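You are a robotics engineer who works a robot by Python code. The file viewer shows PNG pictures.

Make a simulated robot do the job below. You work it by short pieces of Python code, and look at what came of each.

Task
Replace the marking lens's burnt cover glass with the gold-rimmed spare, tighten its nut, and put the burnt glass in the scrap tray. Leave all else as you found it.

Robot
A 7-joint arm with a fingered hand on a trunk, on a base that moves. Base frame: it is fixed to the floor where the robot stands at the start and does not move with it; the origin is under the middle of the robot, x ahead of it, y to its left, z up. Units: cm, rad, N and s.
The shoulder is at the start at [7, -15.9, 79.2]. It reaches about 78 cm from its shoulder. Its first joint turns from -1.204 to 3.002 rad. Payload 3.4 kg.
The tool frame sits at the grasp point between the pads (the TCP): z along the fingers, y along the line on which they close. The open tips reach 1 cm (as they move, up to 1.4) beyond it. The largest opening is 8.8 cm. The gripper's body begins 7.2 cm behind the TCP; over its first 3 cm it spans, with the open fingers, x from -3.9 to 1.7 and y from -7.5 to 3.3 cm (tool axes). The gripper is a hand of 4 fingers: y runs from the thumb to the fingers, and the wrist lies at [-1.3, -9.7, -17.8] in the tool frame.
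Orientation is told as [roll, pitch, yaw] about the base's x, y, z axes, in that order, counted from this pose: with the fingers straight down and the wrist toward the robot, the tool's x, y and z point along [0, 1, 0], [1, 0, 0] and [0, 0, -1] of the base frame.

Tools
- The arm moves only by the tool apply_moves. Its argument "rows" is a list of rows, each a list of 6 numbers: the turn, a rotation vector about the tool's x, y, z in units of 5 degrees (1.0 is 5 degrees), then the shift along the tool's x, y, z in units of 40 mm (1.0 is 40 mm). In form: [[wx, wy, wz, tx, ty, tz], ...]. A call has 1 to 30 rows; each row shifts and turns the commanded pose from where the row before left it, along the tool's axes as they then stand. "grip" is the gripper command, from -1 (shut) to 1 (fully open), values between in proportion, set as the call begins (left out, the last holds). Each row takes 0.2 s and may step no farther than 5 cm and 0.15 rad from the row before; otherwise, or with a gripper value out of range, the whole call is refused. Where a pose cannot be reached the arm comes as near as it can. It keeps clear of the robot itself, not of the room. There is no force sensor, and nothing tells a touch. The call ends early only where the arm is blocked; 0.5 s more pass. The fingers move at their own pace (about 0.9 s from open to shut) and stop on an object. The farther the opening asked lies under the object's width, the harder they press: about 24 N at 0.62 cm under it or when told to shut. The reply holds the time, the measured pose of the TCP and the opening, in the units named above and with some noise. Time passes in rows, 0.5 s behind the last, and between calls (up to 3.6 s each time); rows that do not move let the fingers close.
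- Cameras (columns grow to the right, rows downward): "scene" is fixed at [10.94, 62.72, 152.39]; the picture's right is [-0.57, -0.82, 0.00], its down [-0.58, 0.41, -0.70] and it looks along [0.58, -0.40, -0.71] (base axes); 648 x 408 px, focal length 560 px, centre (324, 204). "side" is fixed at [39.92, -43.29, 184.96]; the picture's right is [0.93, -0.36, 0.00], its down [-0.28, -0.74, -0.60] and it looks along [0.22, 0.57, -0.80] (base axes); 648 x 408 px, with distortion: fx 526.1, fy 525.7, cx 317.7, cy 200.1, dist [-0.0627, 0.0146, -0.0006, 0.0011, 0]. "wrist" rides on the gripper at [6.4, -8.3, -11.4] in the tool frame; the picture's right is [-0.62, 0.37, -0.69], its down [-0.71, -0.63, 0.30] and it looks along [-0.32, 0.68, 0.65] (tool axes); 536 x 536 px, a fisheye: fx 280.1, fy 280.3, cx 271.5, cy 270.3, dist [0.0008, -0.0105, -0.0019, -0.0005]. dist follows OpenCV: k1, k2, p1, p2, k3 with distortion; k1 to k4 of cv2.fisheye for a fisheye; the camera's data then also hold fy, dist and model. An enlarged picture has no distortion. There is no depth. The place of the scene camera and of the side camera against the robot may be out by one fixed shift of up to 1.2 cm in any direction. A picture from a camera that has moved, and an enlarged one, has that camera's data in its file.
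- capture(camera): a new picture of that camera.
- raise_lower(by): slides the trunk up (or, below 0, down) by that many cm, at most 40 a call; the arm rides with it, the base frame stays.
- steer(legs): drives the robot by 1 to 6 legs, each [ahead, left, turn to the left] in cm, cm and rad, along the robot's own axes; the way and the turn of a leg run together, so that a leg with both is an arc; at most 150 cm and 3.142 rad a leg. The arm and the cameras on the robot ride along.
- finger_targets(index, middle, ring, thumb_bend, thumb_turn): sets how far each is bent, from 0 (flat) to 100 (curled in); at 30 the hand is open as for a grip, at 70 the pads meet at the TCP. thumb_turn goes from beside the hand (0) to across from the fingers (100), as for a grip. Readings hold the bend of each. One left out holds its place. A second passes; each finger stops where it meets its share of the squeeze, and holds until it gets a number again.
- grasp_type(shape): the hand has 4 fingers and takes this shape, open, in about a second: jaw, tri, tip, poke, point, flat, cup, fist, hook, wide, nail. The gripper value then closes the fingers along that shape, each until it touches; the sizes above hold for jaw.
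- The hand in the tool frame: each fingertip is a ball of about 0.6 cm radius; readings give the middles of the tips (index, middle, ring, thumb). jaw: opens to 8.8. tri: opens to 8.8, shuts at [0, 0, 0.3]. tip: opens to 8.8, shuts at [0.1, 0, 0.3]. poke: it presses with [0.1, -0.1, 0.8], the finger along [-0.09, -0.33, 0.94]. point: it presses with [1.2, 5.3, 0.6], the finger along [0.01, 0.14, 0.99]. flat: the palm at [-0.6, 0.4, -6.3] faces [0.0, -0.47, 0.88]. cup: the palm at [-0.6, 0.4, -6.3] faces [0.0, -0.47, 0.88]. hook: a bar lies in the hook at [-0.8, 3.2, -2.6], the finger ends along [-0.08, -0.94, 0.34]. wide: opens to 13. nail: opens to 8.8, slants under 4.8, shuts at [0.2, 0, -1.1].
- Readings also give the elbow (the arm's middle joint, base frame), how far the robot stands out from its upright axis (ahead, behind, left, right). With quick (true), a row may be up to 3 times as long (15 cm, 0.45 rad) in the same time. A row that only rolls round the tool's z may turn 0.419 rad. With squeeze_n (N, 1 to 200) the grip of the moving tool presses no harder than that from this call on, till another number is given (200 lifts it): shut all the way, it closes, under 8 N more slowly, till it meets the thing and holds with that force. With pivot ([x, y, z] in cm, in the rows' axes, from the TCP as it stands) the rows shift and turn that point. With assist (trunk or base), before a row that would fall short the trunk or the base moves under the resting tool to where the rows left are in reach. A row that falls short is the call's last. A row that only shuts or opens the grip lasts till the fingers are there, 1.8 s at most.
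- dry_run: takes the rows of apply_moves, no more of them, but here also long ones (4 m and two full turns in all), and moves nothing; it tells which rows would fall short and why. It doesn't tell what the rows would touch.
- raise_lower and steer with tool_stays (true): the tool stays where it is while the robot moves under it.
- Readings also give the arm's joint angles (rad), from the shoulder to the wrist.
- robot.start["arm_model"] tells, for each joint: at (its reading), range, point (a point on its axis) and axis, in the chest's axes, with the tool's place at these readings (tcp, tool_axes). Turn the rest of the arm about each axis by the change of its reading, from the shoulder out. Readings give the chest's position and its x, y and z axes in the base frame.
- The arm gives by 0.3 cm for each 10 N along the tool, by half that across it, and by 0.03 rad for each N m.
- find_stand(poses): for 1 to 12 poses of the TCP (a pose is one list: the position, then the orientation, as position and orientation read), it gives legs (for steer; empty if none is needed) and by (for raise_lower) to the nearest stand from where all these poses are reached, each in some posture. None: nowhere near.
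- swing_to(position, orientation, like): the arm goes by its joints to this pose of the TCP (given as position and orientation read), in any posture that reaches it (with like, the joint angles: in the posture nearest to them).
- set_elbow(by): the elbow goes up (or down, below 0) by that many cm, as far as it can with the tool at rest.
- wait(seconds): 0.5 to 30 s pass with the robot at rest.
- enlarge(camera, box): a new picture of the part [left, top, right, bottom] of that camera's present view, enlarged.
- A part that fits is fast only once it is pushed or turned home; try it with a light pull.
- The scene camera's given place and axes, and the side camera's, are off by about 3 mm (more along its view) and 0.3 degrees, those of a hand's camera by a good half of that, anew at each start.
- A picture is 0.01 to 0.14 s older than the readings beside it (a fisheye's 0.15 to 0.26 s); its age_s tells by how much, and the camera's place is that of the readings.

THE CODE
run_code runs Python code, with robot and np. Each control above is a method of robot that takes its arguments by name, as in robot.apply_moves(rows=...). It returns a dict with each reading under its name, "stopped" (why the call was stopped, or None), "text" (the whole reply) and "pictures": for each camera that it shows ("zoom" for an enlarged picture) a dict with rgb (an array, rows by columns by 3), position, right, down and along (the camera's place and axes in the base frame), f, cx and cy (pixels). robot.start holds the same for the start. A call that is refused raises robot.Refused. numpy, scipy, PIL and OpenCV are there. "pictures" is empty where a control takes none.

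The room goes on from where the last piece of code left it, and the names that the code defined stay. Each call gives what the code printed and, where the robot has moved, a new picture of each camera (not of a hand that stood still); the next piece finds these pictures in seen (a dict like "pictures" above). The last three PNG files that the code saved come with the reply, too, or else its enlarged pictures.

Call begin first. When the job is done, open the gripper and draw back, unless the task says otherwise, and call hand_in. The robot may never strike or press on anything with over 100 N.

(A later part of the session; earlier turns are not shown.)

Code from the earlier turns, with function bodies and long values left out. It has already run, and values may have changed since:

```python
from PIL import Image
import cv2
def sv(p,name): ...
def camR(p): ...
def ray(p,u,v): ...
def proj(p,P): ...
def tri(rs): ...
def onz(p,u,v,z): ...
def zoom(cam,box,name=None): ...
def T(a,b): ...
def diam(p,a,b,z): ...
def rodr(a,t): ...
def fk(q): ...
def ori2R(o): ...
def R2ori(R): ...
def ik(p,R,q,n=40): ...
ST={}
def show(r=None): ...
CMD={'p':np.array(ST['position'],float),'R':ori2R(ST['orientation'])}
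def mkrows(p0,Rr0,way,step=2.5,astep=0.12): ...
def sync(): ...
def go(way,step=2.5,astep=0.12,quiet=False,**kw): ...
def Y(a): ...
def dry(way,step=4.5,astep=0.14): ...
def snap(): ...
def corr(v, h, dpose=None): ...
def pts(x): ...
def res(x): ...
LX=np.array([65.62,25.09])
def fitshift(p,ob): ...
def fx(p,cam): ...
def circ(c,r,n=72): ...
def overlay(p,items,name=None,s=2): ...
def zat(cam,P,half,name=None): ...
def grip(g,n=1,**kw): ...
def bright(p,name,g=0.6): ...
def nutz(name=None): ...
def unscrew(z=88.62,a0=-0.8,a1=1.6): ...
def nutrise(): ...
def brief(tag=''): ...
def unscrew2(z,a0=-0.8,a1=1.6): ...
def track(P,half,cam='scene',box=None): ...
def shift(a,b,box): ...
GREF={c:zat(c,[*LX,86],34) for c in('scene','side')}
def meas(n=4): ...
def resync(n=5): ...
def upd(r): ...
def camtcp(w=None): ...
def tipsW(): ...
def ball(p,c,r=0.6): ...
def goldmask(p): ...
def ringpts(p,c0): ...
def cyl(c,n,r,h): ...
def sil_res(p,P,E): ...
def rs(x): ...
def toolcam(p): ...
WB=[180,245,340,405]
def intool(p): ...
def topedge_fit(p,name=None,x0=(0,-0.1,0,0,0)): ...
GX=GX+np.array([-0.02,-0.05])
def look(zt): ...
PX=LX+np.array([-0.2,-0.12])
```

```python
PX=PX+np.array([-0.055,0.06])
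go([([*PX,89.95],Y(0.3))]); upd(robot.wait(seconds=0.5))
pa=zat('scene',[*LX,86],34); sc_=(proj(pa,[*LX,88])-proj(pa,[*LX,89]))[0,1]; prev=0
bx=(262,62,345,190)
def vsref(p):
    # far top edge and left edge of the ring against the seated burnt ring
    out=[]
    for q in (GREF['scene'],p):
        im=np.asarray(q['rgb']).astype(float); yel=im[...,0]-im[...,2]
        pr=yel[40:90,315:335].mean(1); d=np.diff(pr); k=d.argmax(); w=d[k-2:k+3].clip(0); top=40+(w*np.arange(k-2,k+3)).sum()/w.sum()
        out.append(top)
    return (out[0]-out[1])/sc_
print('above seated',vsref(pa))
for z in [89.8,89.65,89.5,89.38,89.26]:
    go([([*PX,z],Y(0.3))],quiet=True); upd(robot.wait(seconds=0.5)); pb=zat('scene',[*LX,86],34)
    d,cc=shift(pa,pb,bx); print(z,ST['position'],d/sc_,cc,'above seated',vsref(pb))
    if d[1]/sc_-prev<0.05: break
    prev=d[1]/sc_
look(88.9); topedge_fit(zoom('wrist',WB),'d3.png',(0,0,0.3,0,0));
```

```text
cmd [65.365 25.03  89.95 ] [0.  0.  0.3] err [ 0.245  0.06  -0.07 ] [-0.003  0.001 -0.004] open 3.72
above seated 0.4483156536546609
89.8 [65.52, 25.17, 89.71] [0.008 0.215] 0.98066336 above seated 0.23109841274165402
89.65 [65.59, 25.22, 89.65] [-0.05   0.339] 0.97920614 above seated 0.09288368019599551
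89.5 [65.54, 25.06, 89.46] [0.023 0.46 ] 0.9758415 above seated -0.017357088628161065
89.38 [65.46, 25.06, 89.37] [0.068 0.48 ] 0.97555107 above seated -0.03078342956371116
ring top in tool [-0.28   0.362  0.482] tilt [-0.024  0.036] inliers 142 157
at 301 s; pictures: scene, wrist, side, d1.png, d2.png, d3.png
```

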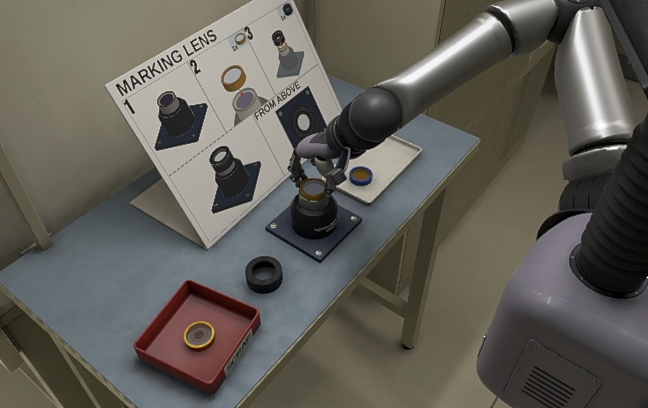

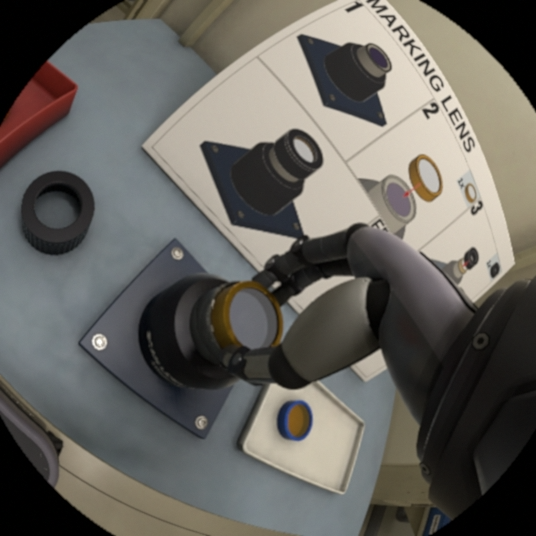

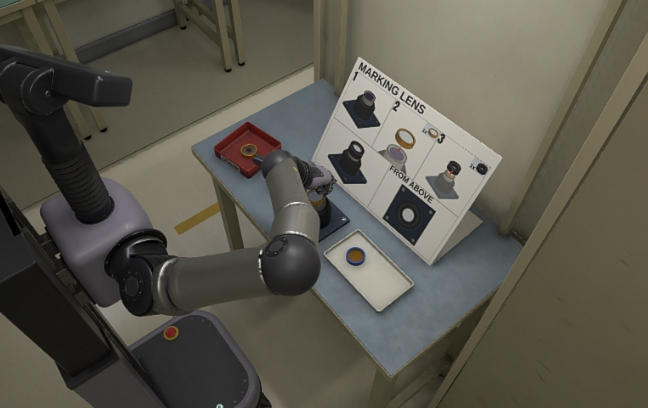

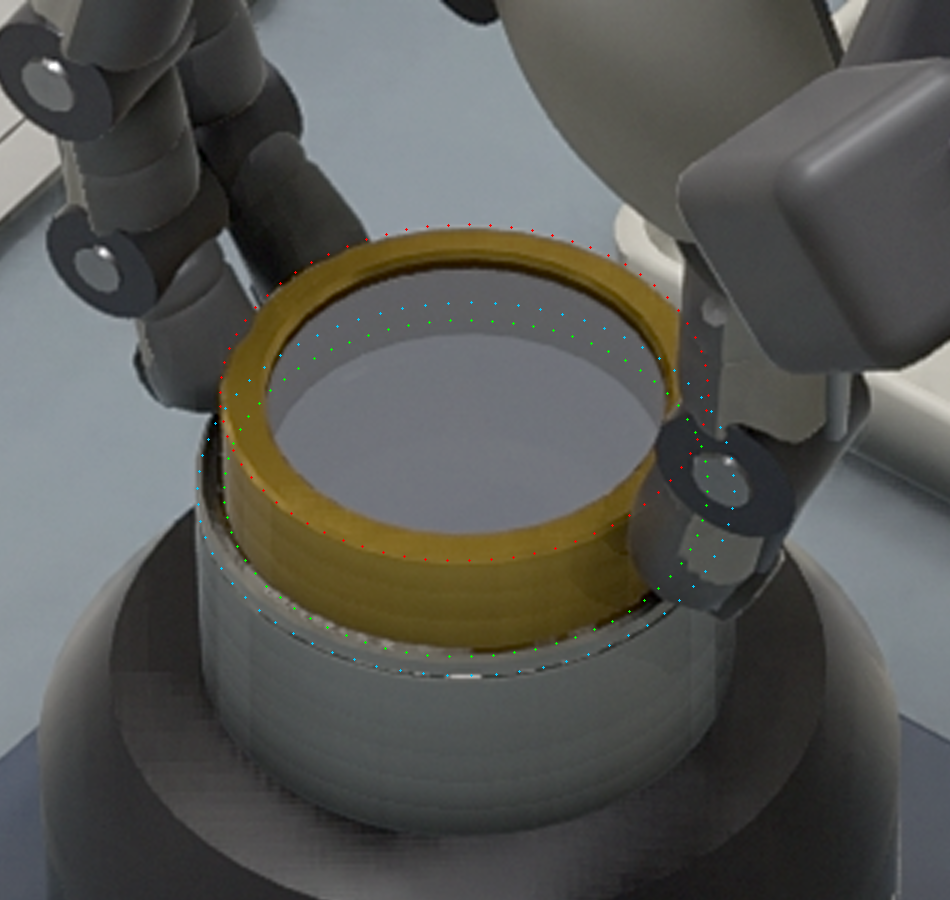

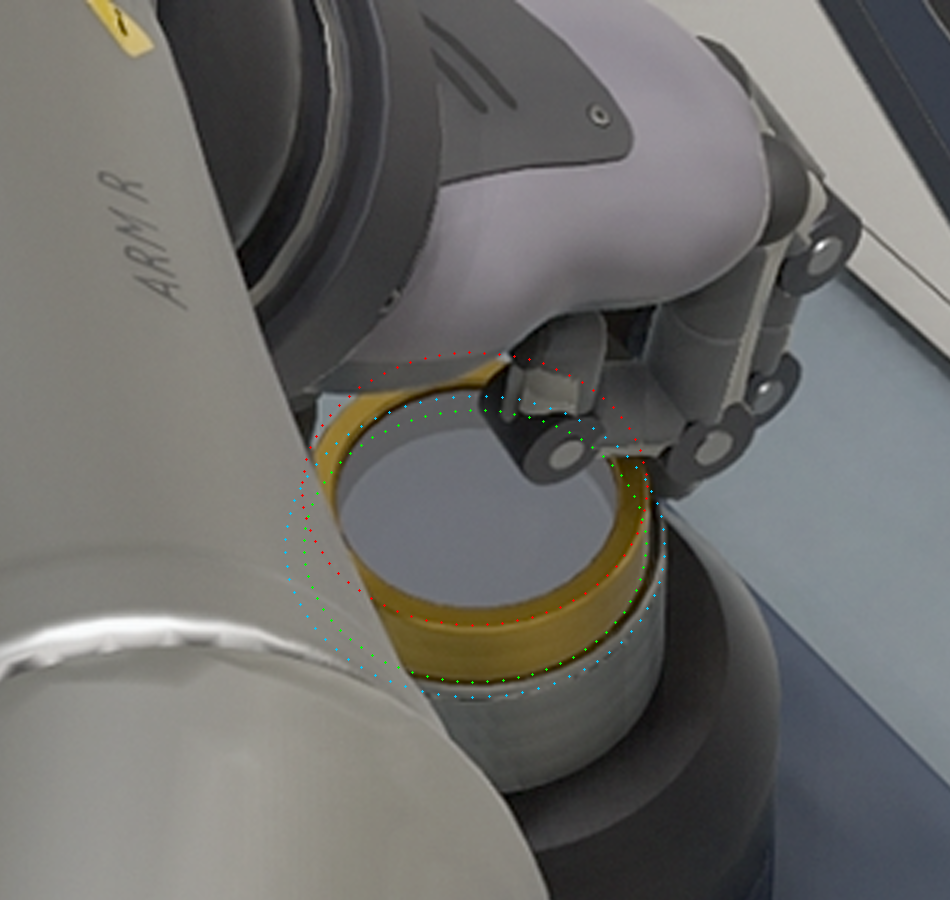

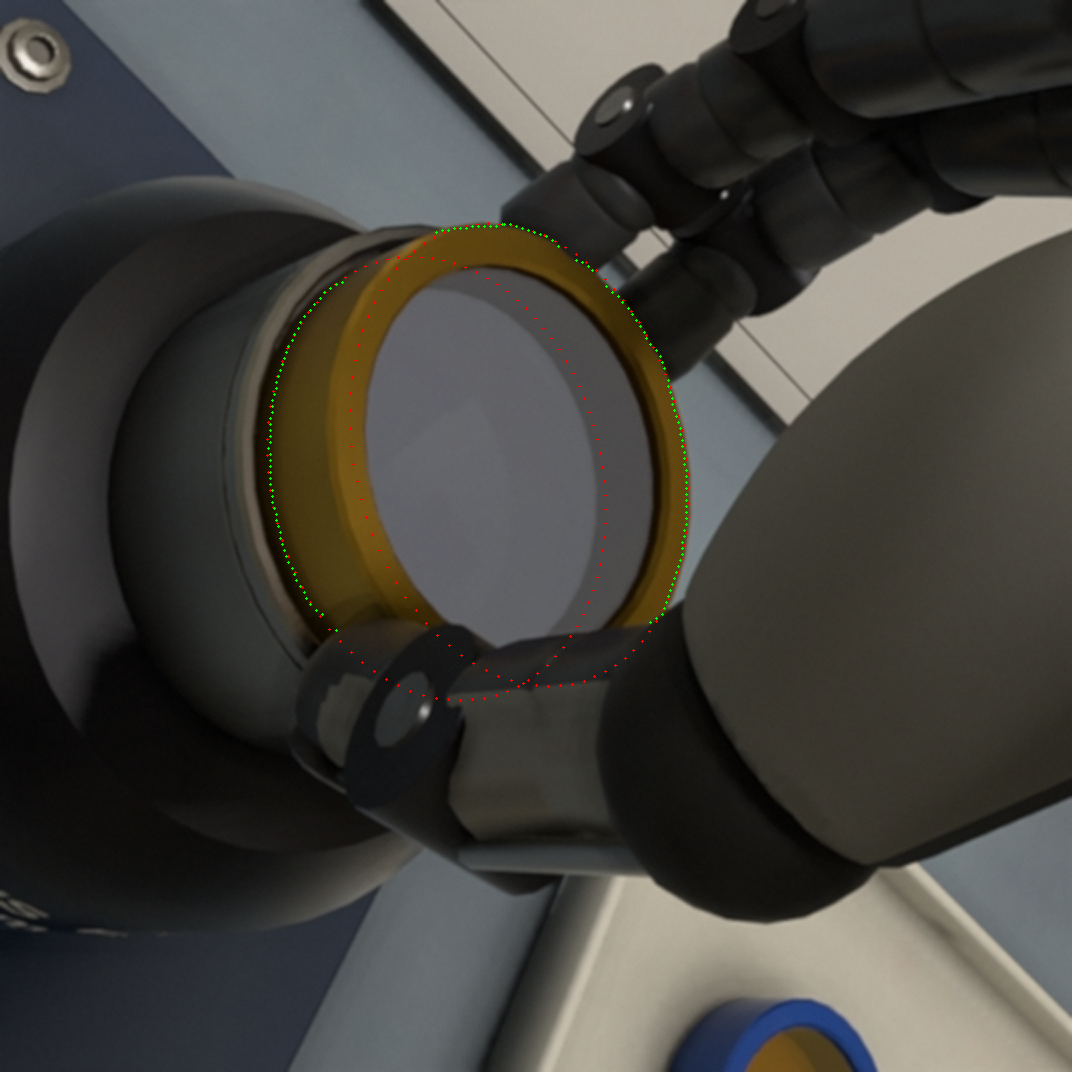

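```python
grip(0.45,2)
go([([*PX,92],Y(0.3))],step=0.6); go([([*PX,99],Y(0.3))])
upd(robot.grasp_type(shape='tri'))
go([([66,22,100],Y(1.2))]); upd(robot.wait(seconds=0.5))
pb=zat('scene',[*LX,86],34); print(vsref(pb))
a=(np.asarray(GREF['scene']['rgb'])/255.)**0.7*255; b=(np.asarray(pb['rgb'])/255.)**0.7*255
im=np.hstack([a[50:300,200:450],b[50:300,200:450]]).astype(np.uint8); Image.fromarray(cv2.resize(im,None,fx=2.6,fy=2.6,interpolation=cv2.INTER_CUBIC)).save('d1.png')
p=zat('wrist',[*LX,88],45); overlay(p,[],'d2.png');
```

```text
t 302.6 pos [65.58, 25.08, 89.28] ori [-0.003, 0.002, 0.296] open 6.31 stopped None
  q [2.356, 0.771, 0.84, 2.178, -1.876, -1.002, 1.457] elbow [50.02, -5.77, 117.19] bend [40.0, 41.0, 95.0, 42.0, 99.0]
  tips [[0.79, 3.74, 0.41], [-0.8, 3.68, 0.3], [-2.13, -0.61, -4.75], [0.06, -3.87, 0.23]]
cmd [65.365 25.03  92.   ] [0.  0.  0.3] err [ 0.215  0.14  -0.17 ] [-0.003  0.001 -0.004] open 6.3
cmd [65.365 25.03  99.   ] [0.  0.  0.3] err [ 0.325  0.03  -0.36 ] [-0.003  0.001 -0.002] open 6.31
cmd [ 66.  22. 100.] [0.  0.  1.2] err [ 0.04  0.06 -0.13] [ 0.001 -0.    -0.001] open 8.21
-0.029637554299322515
at 309 s; pictures: scene, wrist, side, d1.png, d2.png
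```

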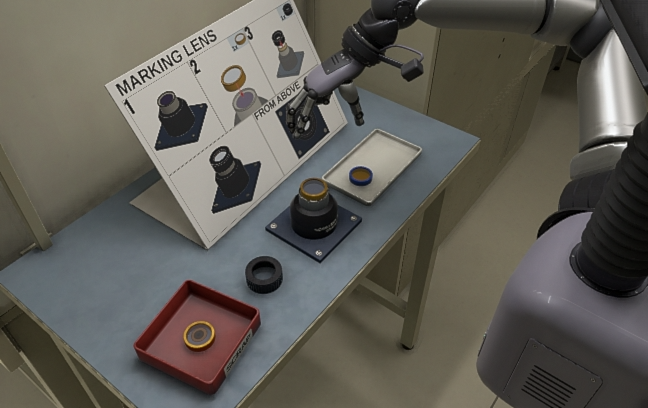

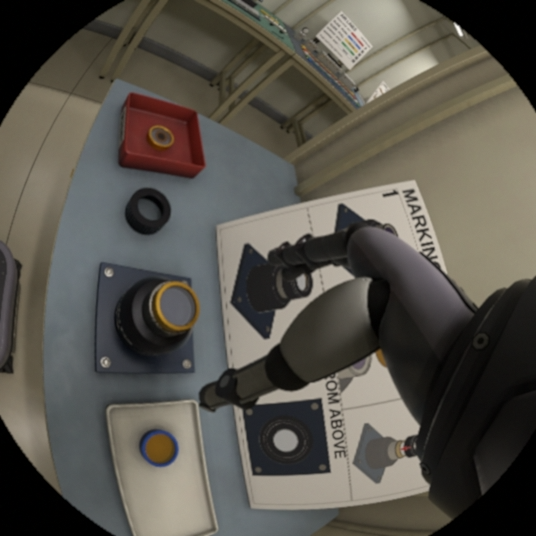

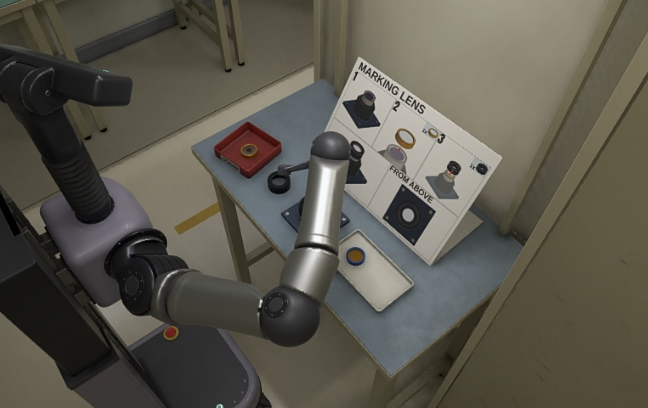

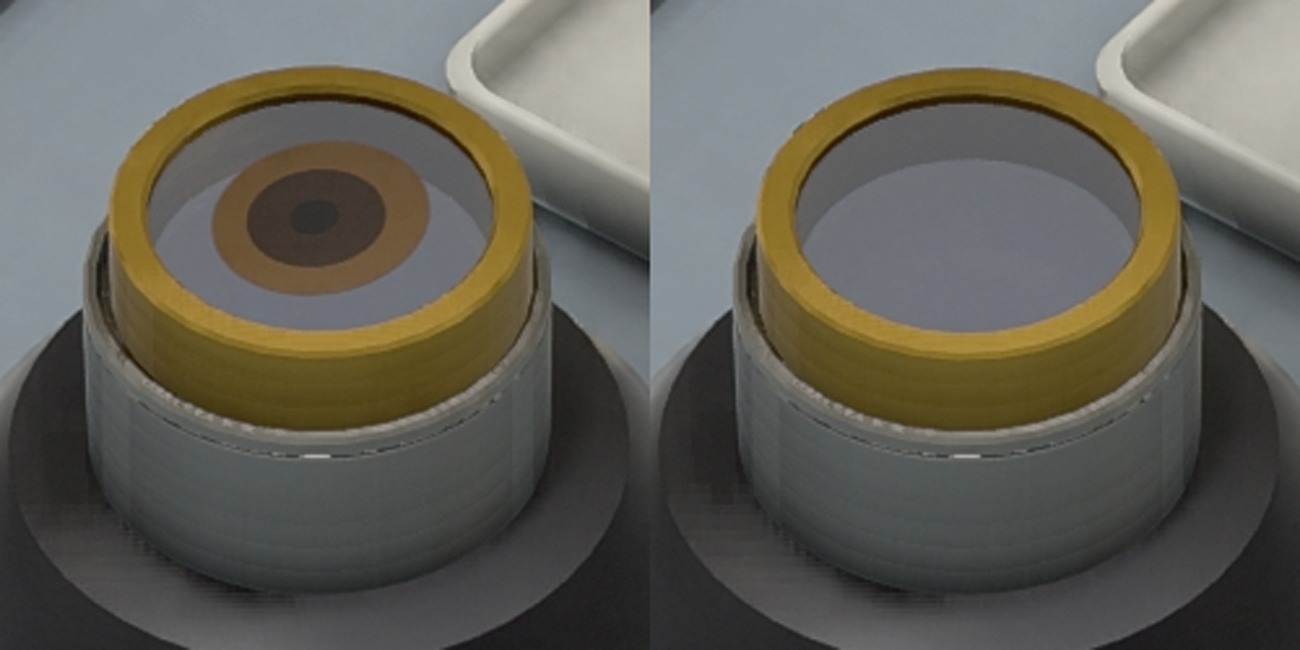

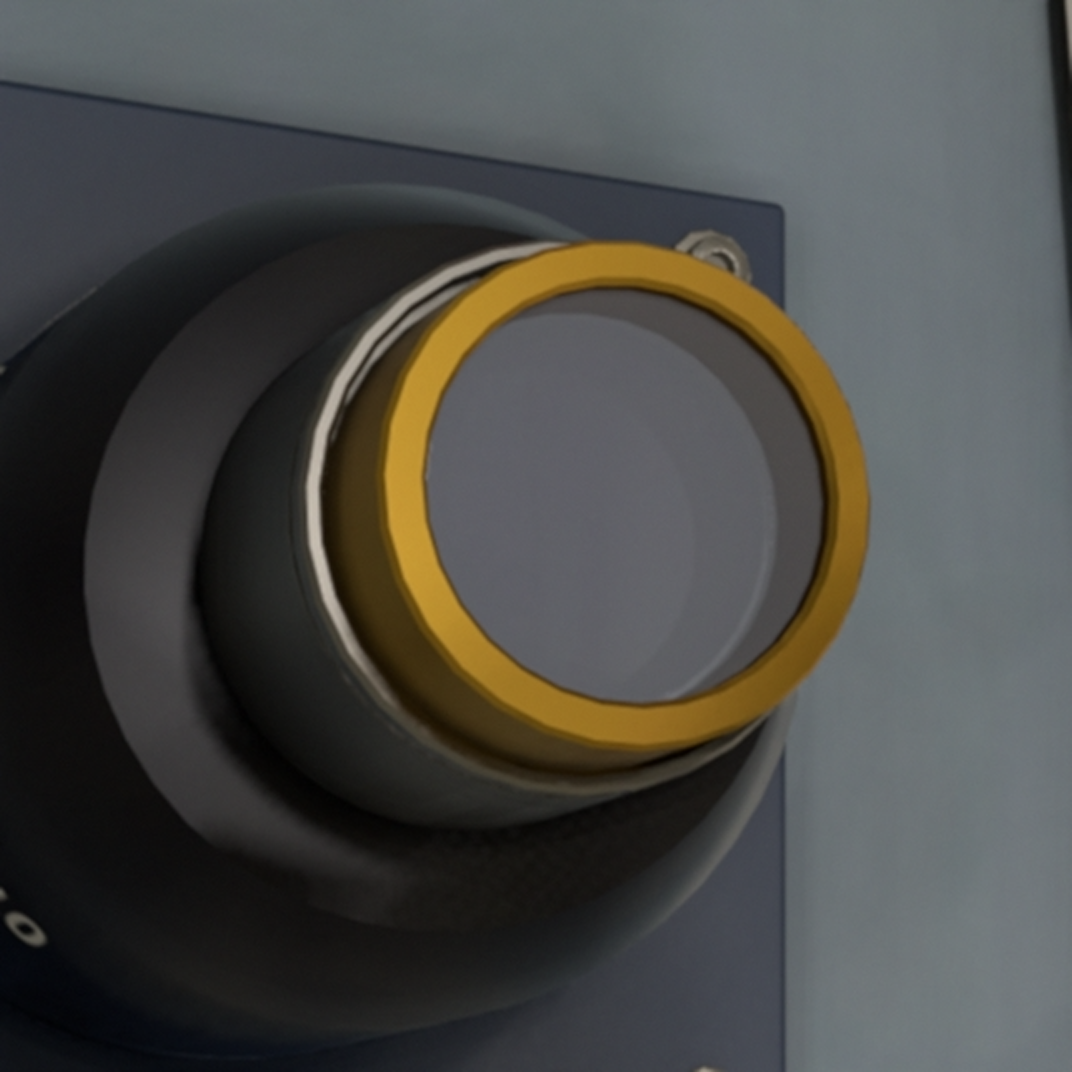

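```python
CMD['p']=CMD['p']+np.array([0.15,0.05,-0.15])
def darkpts(p,c0,r=2.85):
    g=cv2.GaussianBlur(np.asarray(p['rgb']).astype(np.float32).mean(2),(0,0),1.0)
    return g
nv=[]
NX=np.array([60.75,38.1])
go([([62,34,99],Y(0.8))],quiet=True)
for pos,yw in [([*NX,88],1.1),([*NX,88],0.2)]:
    go([(pos,Y(yw))]); upd(robot.wait(seconds=0.5)); p=zat('wrist',[*NX,81.5],55); nv.append(p)
for i,p in enumerate(nv):
    q=dict(p); q['rgb']=(np.asarray(p['rgb'])/255.)**0.6*255
    overlay(q,[circ([*NX,82.2],2.85),circ([*NX,79.8],2.9),circ([*NX,82.2],1.86)],'d%d.png'%(i+1))
```

```text
cmd [60.75 38.1  88.  ] [0.  0.  1.1] err [-0.03 -0.01 -0.09] [-0.     0.001  0.001] open 8.21
cmd [60.75 38.1  88.  ] [0.  0.  0.2] err [-0.05 -0.02  0.07] [-0.002 -0.    -0.002] open 8.21
at 316 s; pictures: scene, wrist, side, d1.png, d2.png
```

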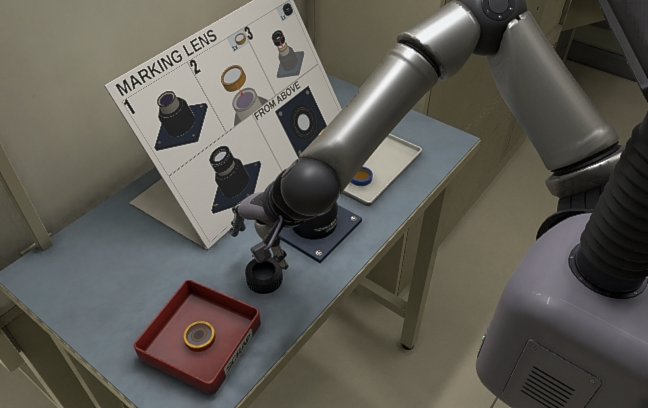

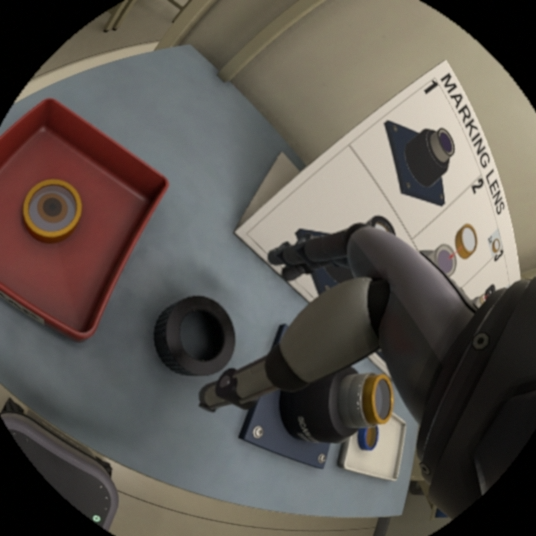

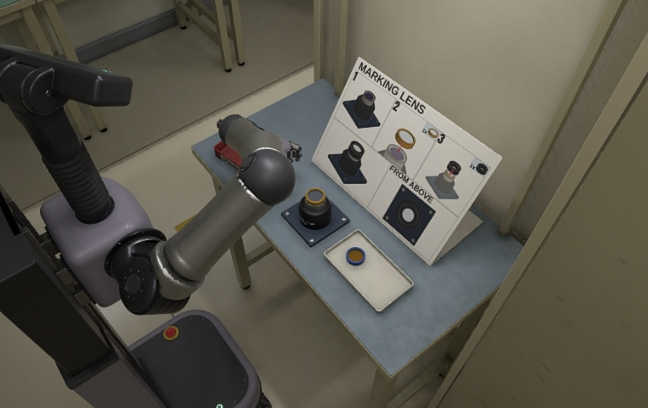

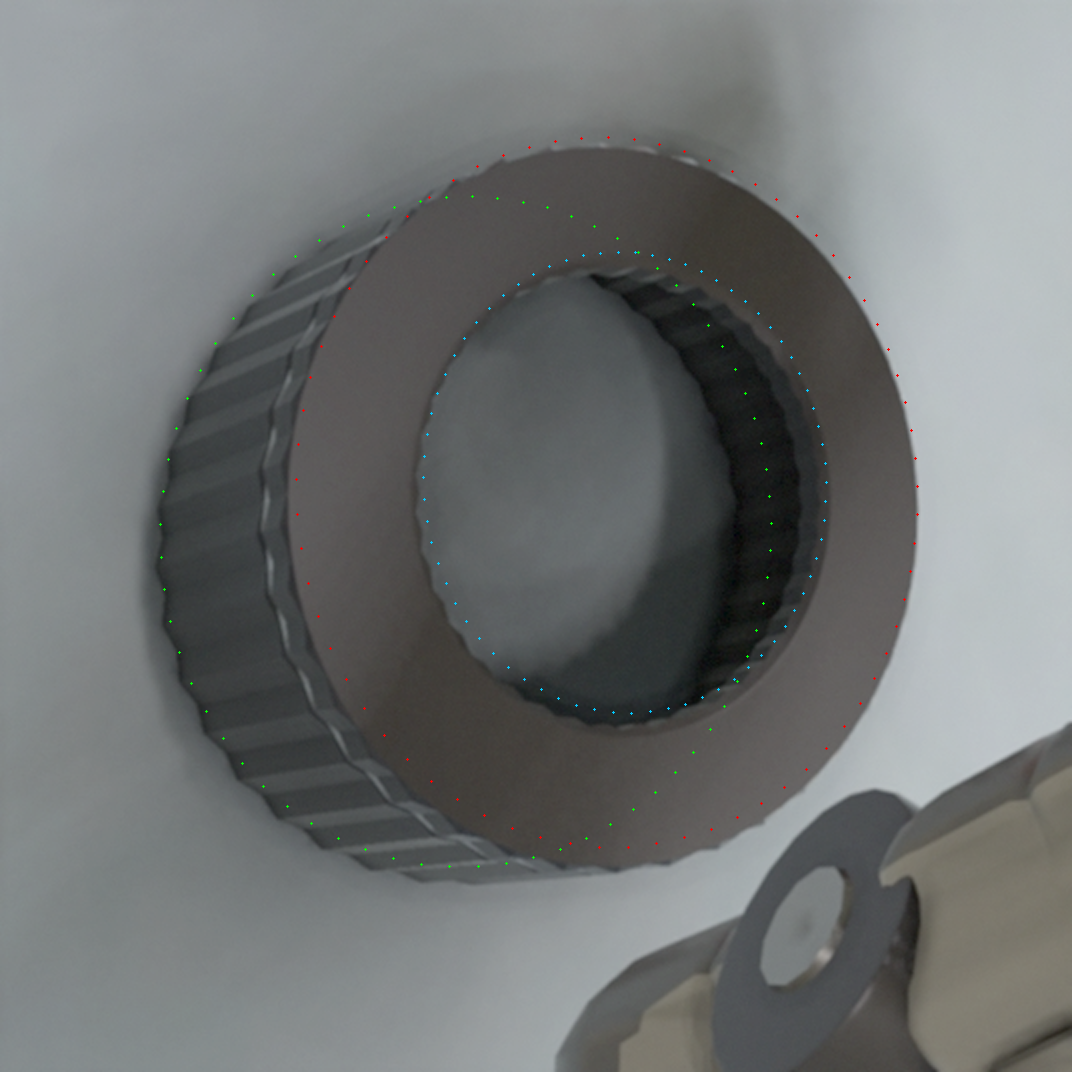

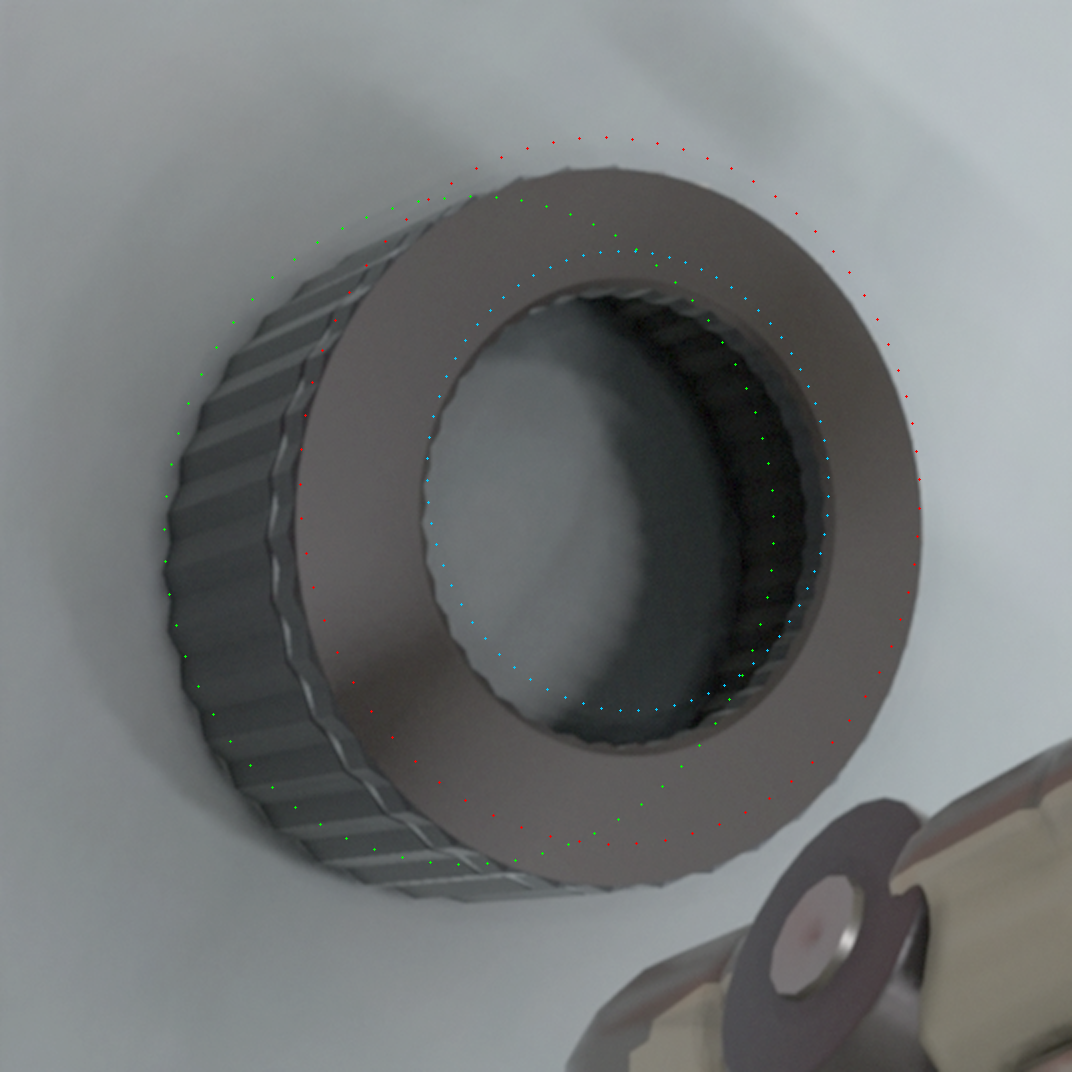

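```python
Q=[]
for p,d in zip(nv,[(-3,15),(0,36)]):
    u,v=proj(p,[*NX,82.2])[0]+np.array(d)/2; Q.append(onz(p,u,v,82.2)); print(Q[-1])
NX=np.mean(Q,0)[:2]
go([([*NX,86],Y(0.4))]); go([([*NX,81.6],Y(0.4))],step=0.8); show(); print(camtcp()[0])
p=intool(zoom('wrist',WB)); p['rgb']=(np.asarray(p['rgb'])/255.)**0.6*255
overlay(p,[circ([0,0,-0.6],2.85),circ([0,0,1.8],2.9),circ([0,0,-0.6],1.86)],'d1.png');
```

```text
[60.743 37.975 82.2  ]
[60.558 37.882 82.2  ]
cmd [60.651 37.929 86.   ] [0.  0.  0.4] err [ 0.129 -0.069  0.04 ] [-0.002  0.     0.001] open 8.21
cmd [60.651 37.929 81.6  ] [0.  0.  0.4] err [ 0.079  0.041 -0.08 ] [-0.002  0.    -0.001] open 8.21
t 318.3 pos [60.73, 37.97, 81.52] ori [-0.002, 0.001, 0.399] open 8.21 stopped None
  q [2.14, 0.246, 0.883, 2.011, -2.019, -0.929, 1.854] elbow [53.48, 9.44, 116.62] bend [30.0, 30.0, 95.0, 35.0, 98.0]
  tips [[0.71, 4.88, 0.28], [-0.78, 4.88, 0.35], [-2.06, -0.57, -4.57], [0.06, -5.04, 0.09]]
[60.788 38.055 81.781]
at 318 s; pictures: scene, wrist, side, d1.png
```

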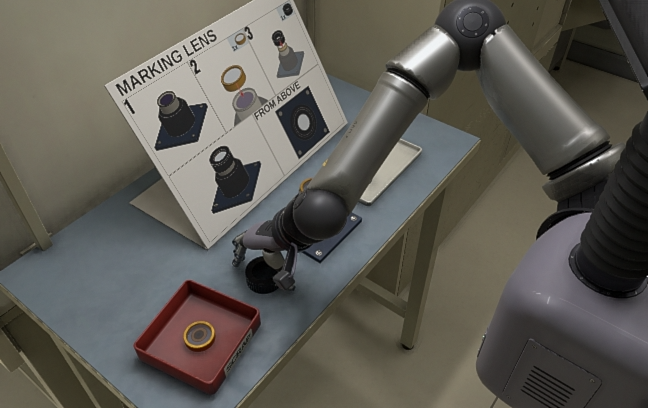

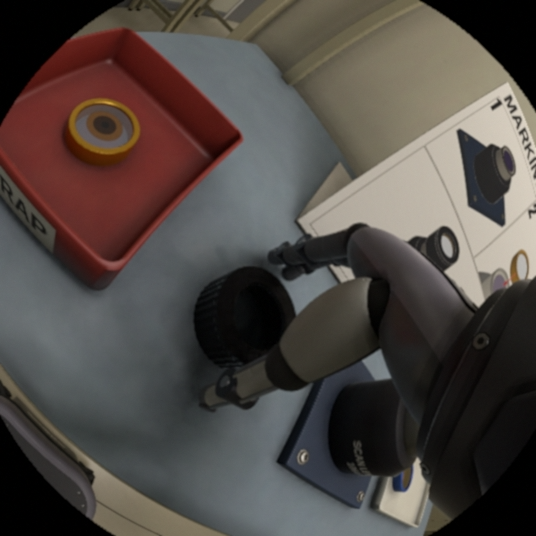

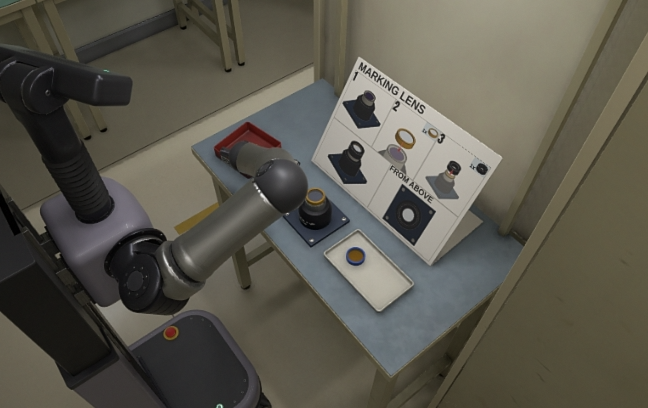

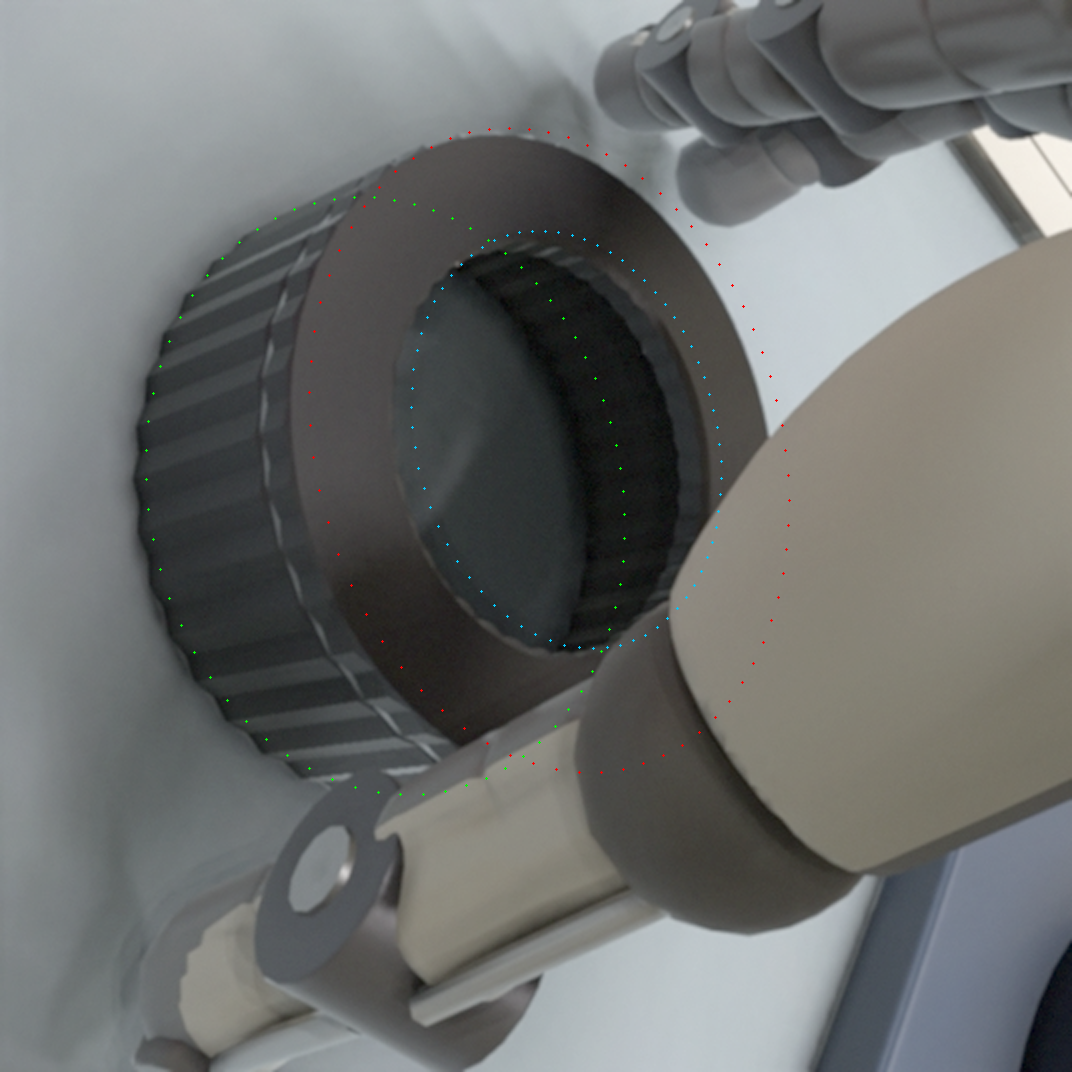

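```python
NX=NX+np.array([-0.07,-0.02]); go([([*NX,81.52],Y(0.4))],quiet=True)
grip(-1,4,squeeze_n=14); upd(robot.wait(seconds=1.0))
def nutview(name,c=(0,0,-0.6)):
    p=intool(zoom('wrist',WB)); q=dict(p); q['rgb']=(np.asarray(p['rgb'])/255.)**0.6*255; c=np.array(c,float)
    overlay(q,[circ(c,2.85),circ(c+[0,0,2.4],2.9),circ(c,1.86)],name); return p
N0=nutview('d1.png')
go([([*NX,82.6],Y(0.4))],step=0.25); go([([*NX,86],Y(0.4))],step=0.8); upd(robot.wait(seconds=1.0)); show()
N1=nutview('d2.png')
```

```text
t 321.2 pos [60.67, 37.87, 81.61] ori [-0.002, 0.001, 0.399] open 5.54 stopped None
  q [2.138, 0.244, 0.883, 2.012, -2.023, -0.929, 1.857] elbow [53.31, 9.15, 116.41] bend [38.0, 43.0, 99.0, 52.0, 99.0]
  tips [[0.76, 3.9, 0.46], [-0.72, 3.47, 0.36], [-2.04, -0.55, -5.2], [0.16, -2.73, 0.26]]
cmd [60.581 37.909 82.6  ] [0.  0.  0.4] err [ 0.079  0.001 -0.03 ] [-0.002  0.    -0.001] open 5.47
cmd [60.581 37.909 86.   ] [0.  0.  0.4] err [-0.101  0.121  0.09 ] [-0.002  0.    -0.001] open 5.47
t 326.1 pos [60.47, 38.02, 86.1] ori [-0.002, 0.001, 0.399] open 5.47 stopped None
  q [2.243, 0.281, 0.93, 2.023, -1.871, -0.939, 1.747] elbow [52.62, 8.08, 119.04] bend [39.0, 43.0, 100.0, 52.0, 100.0]
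  tips [[0.68, 3.82, 0.52], [-0.72, 3.47, 0.36], [-2.07, -0.29, -5.49], [0.03, -2.64, 0.29]]
at 326 s; pictures: scene, wrist, side, d1.png, d2.png
```

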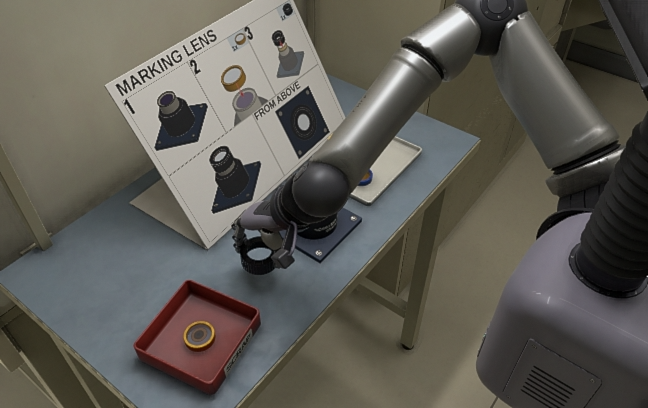

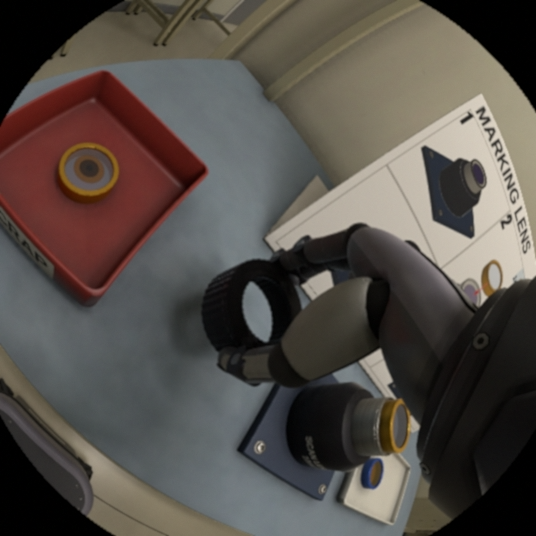

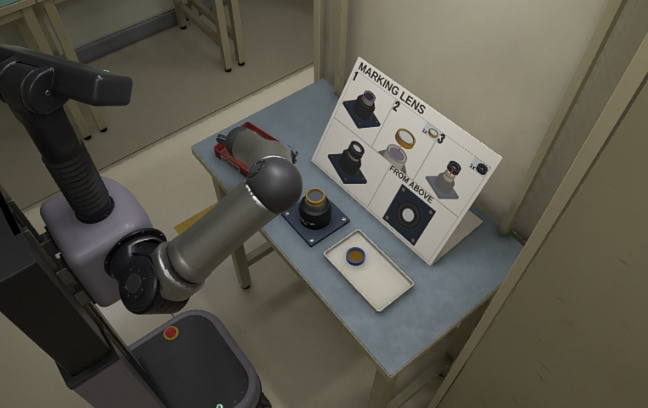

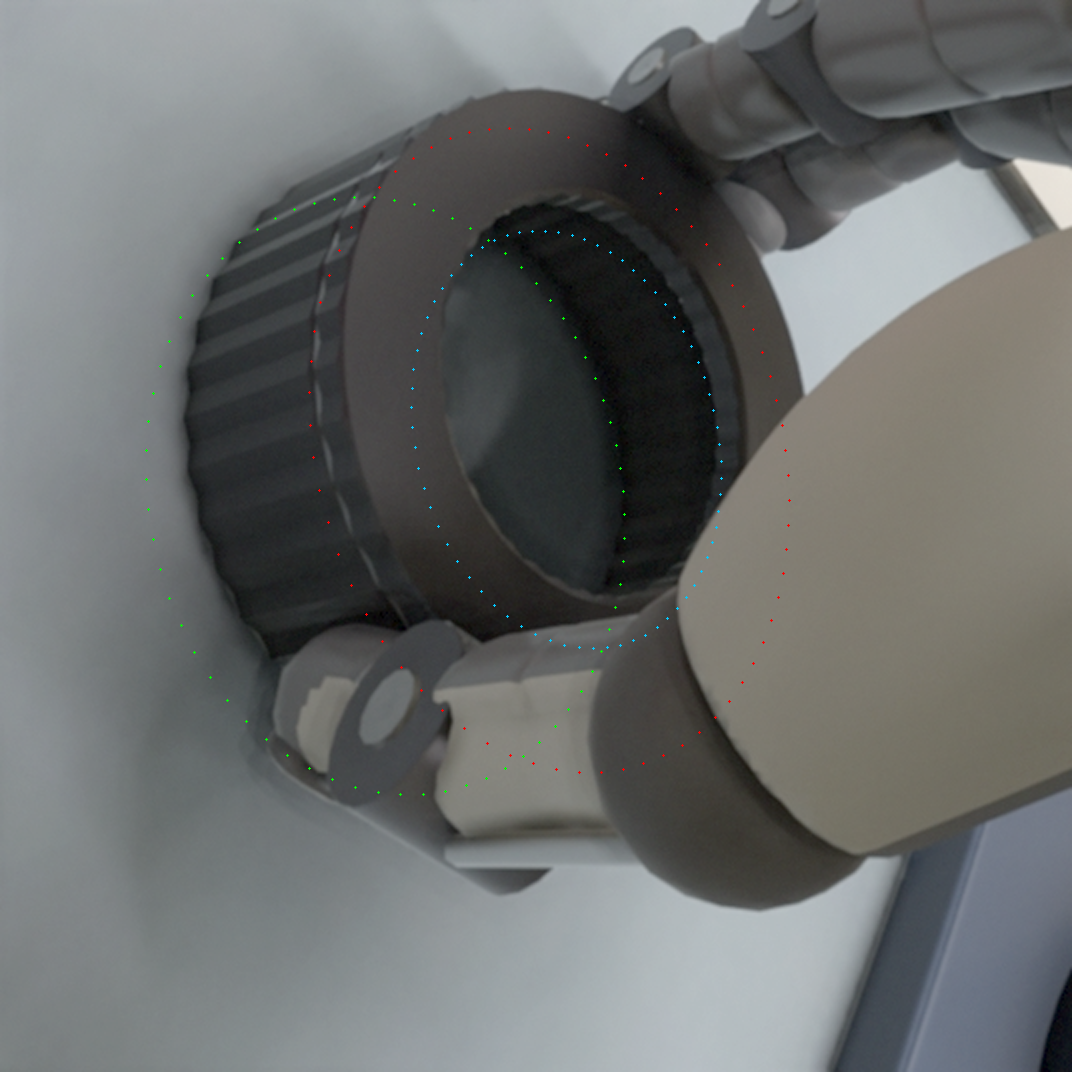

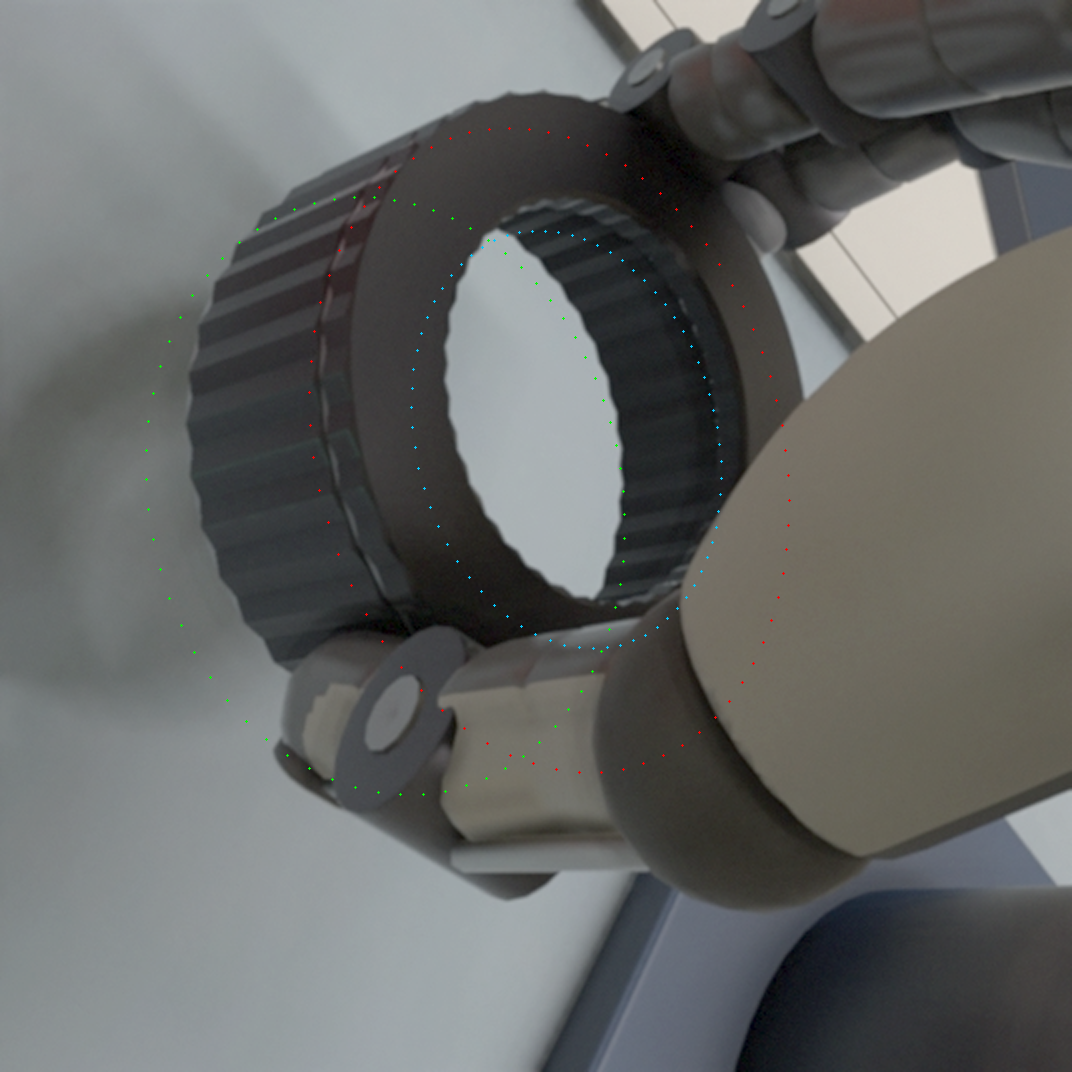

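```python
go([([*NX,82.2],Y(0.4))],step=0.8,quiet=True); go([([*NX,81.5],Y(0.4))],step=0.2)
grip(1,1); upd(robot.grasp_type(shape='tri')); show()
NX=NX+0.5*np.array([np.cos(.4),np.sin(.4)])
go([([*NX,81.55],Y(0.4))]); grip(0.55,2); upd(robot.wait(seconds=0.5))
N0=nutview('d1.png',(0,0,-0.55))
```

```text
cmd [60.581 37.909 81.5  ] [0.  0.  0.4] err [0.139 0.021 0.09 ] [-0.002  0.    -0.001] open 5.47
t 334.0 pos [60.71, 37.91, 81.59] ori [-0.002, 0.001, 0.399] open 8.13 stopped None
  q [2.142, 0.244, 0.88, 2.016, -2.023, -0.927, 1.862] elbow [53.19, 9.36, 116.78] bend [30.0, 30.0, 95.0, 34.0, 98.0]
  tips [[0.72, 4.91, 0.19], [-0.72, 4.98, 0.35], [-2.11, -0.63, -4.79], [-0.03, -5.05, 0.09]]
t 335.0 pos [60.71, 37.91, 81.59] ori [-0.002, 0.001, 0.399] open 8.13 stopped None
  q [2.142, 0.244, 0.88, 2.016, -2.023, -0.927, 1.862] elbow [53.19, 9.36, 116.78] bend [30.0, 30.0, 95.0, 34.0, 98.0]
  tips [[0.72, 4.91, 0.19], [-0.72, 4.98, 0.35], [-2.11, -0.63, -4.79], [-0.03, -5.05, 0.09]]
cmd [61.041 38.103 81.55 ] [0.  0.  0.4] err [-0.031  0.047 -0.04 ] [-0.002  0.     0.001] open 8.13
t 337.0 pos [61.02, 38.19, 81.55] ori [-0.002, 0.001, 0.399] open 6.84 stopped None
  q [2.138, 0.239, 0.878, 1.993, -2.014, -0.918, 1.845] elbow [53.45, 9.41, 116.62] bend [39.0, 38.0, 95.0, 39.0, 99.0]
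  tips [[0.63, 3.92, 0.3], [-0.74, 4.08, 0.37], [-2.11, -0.63, -4.79], [-0.01, -4.09, 0.16]]
at 338 s; pictures: scene, wrist, side, d1.png
```

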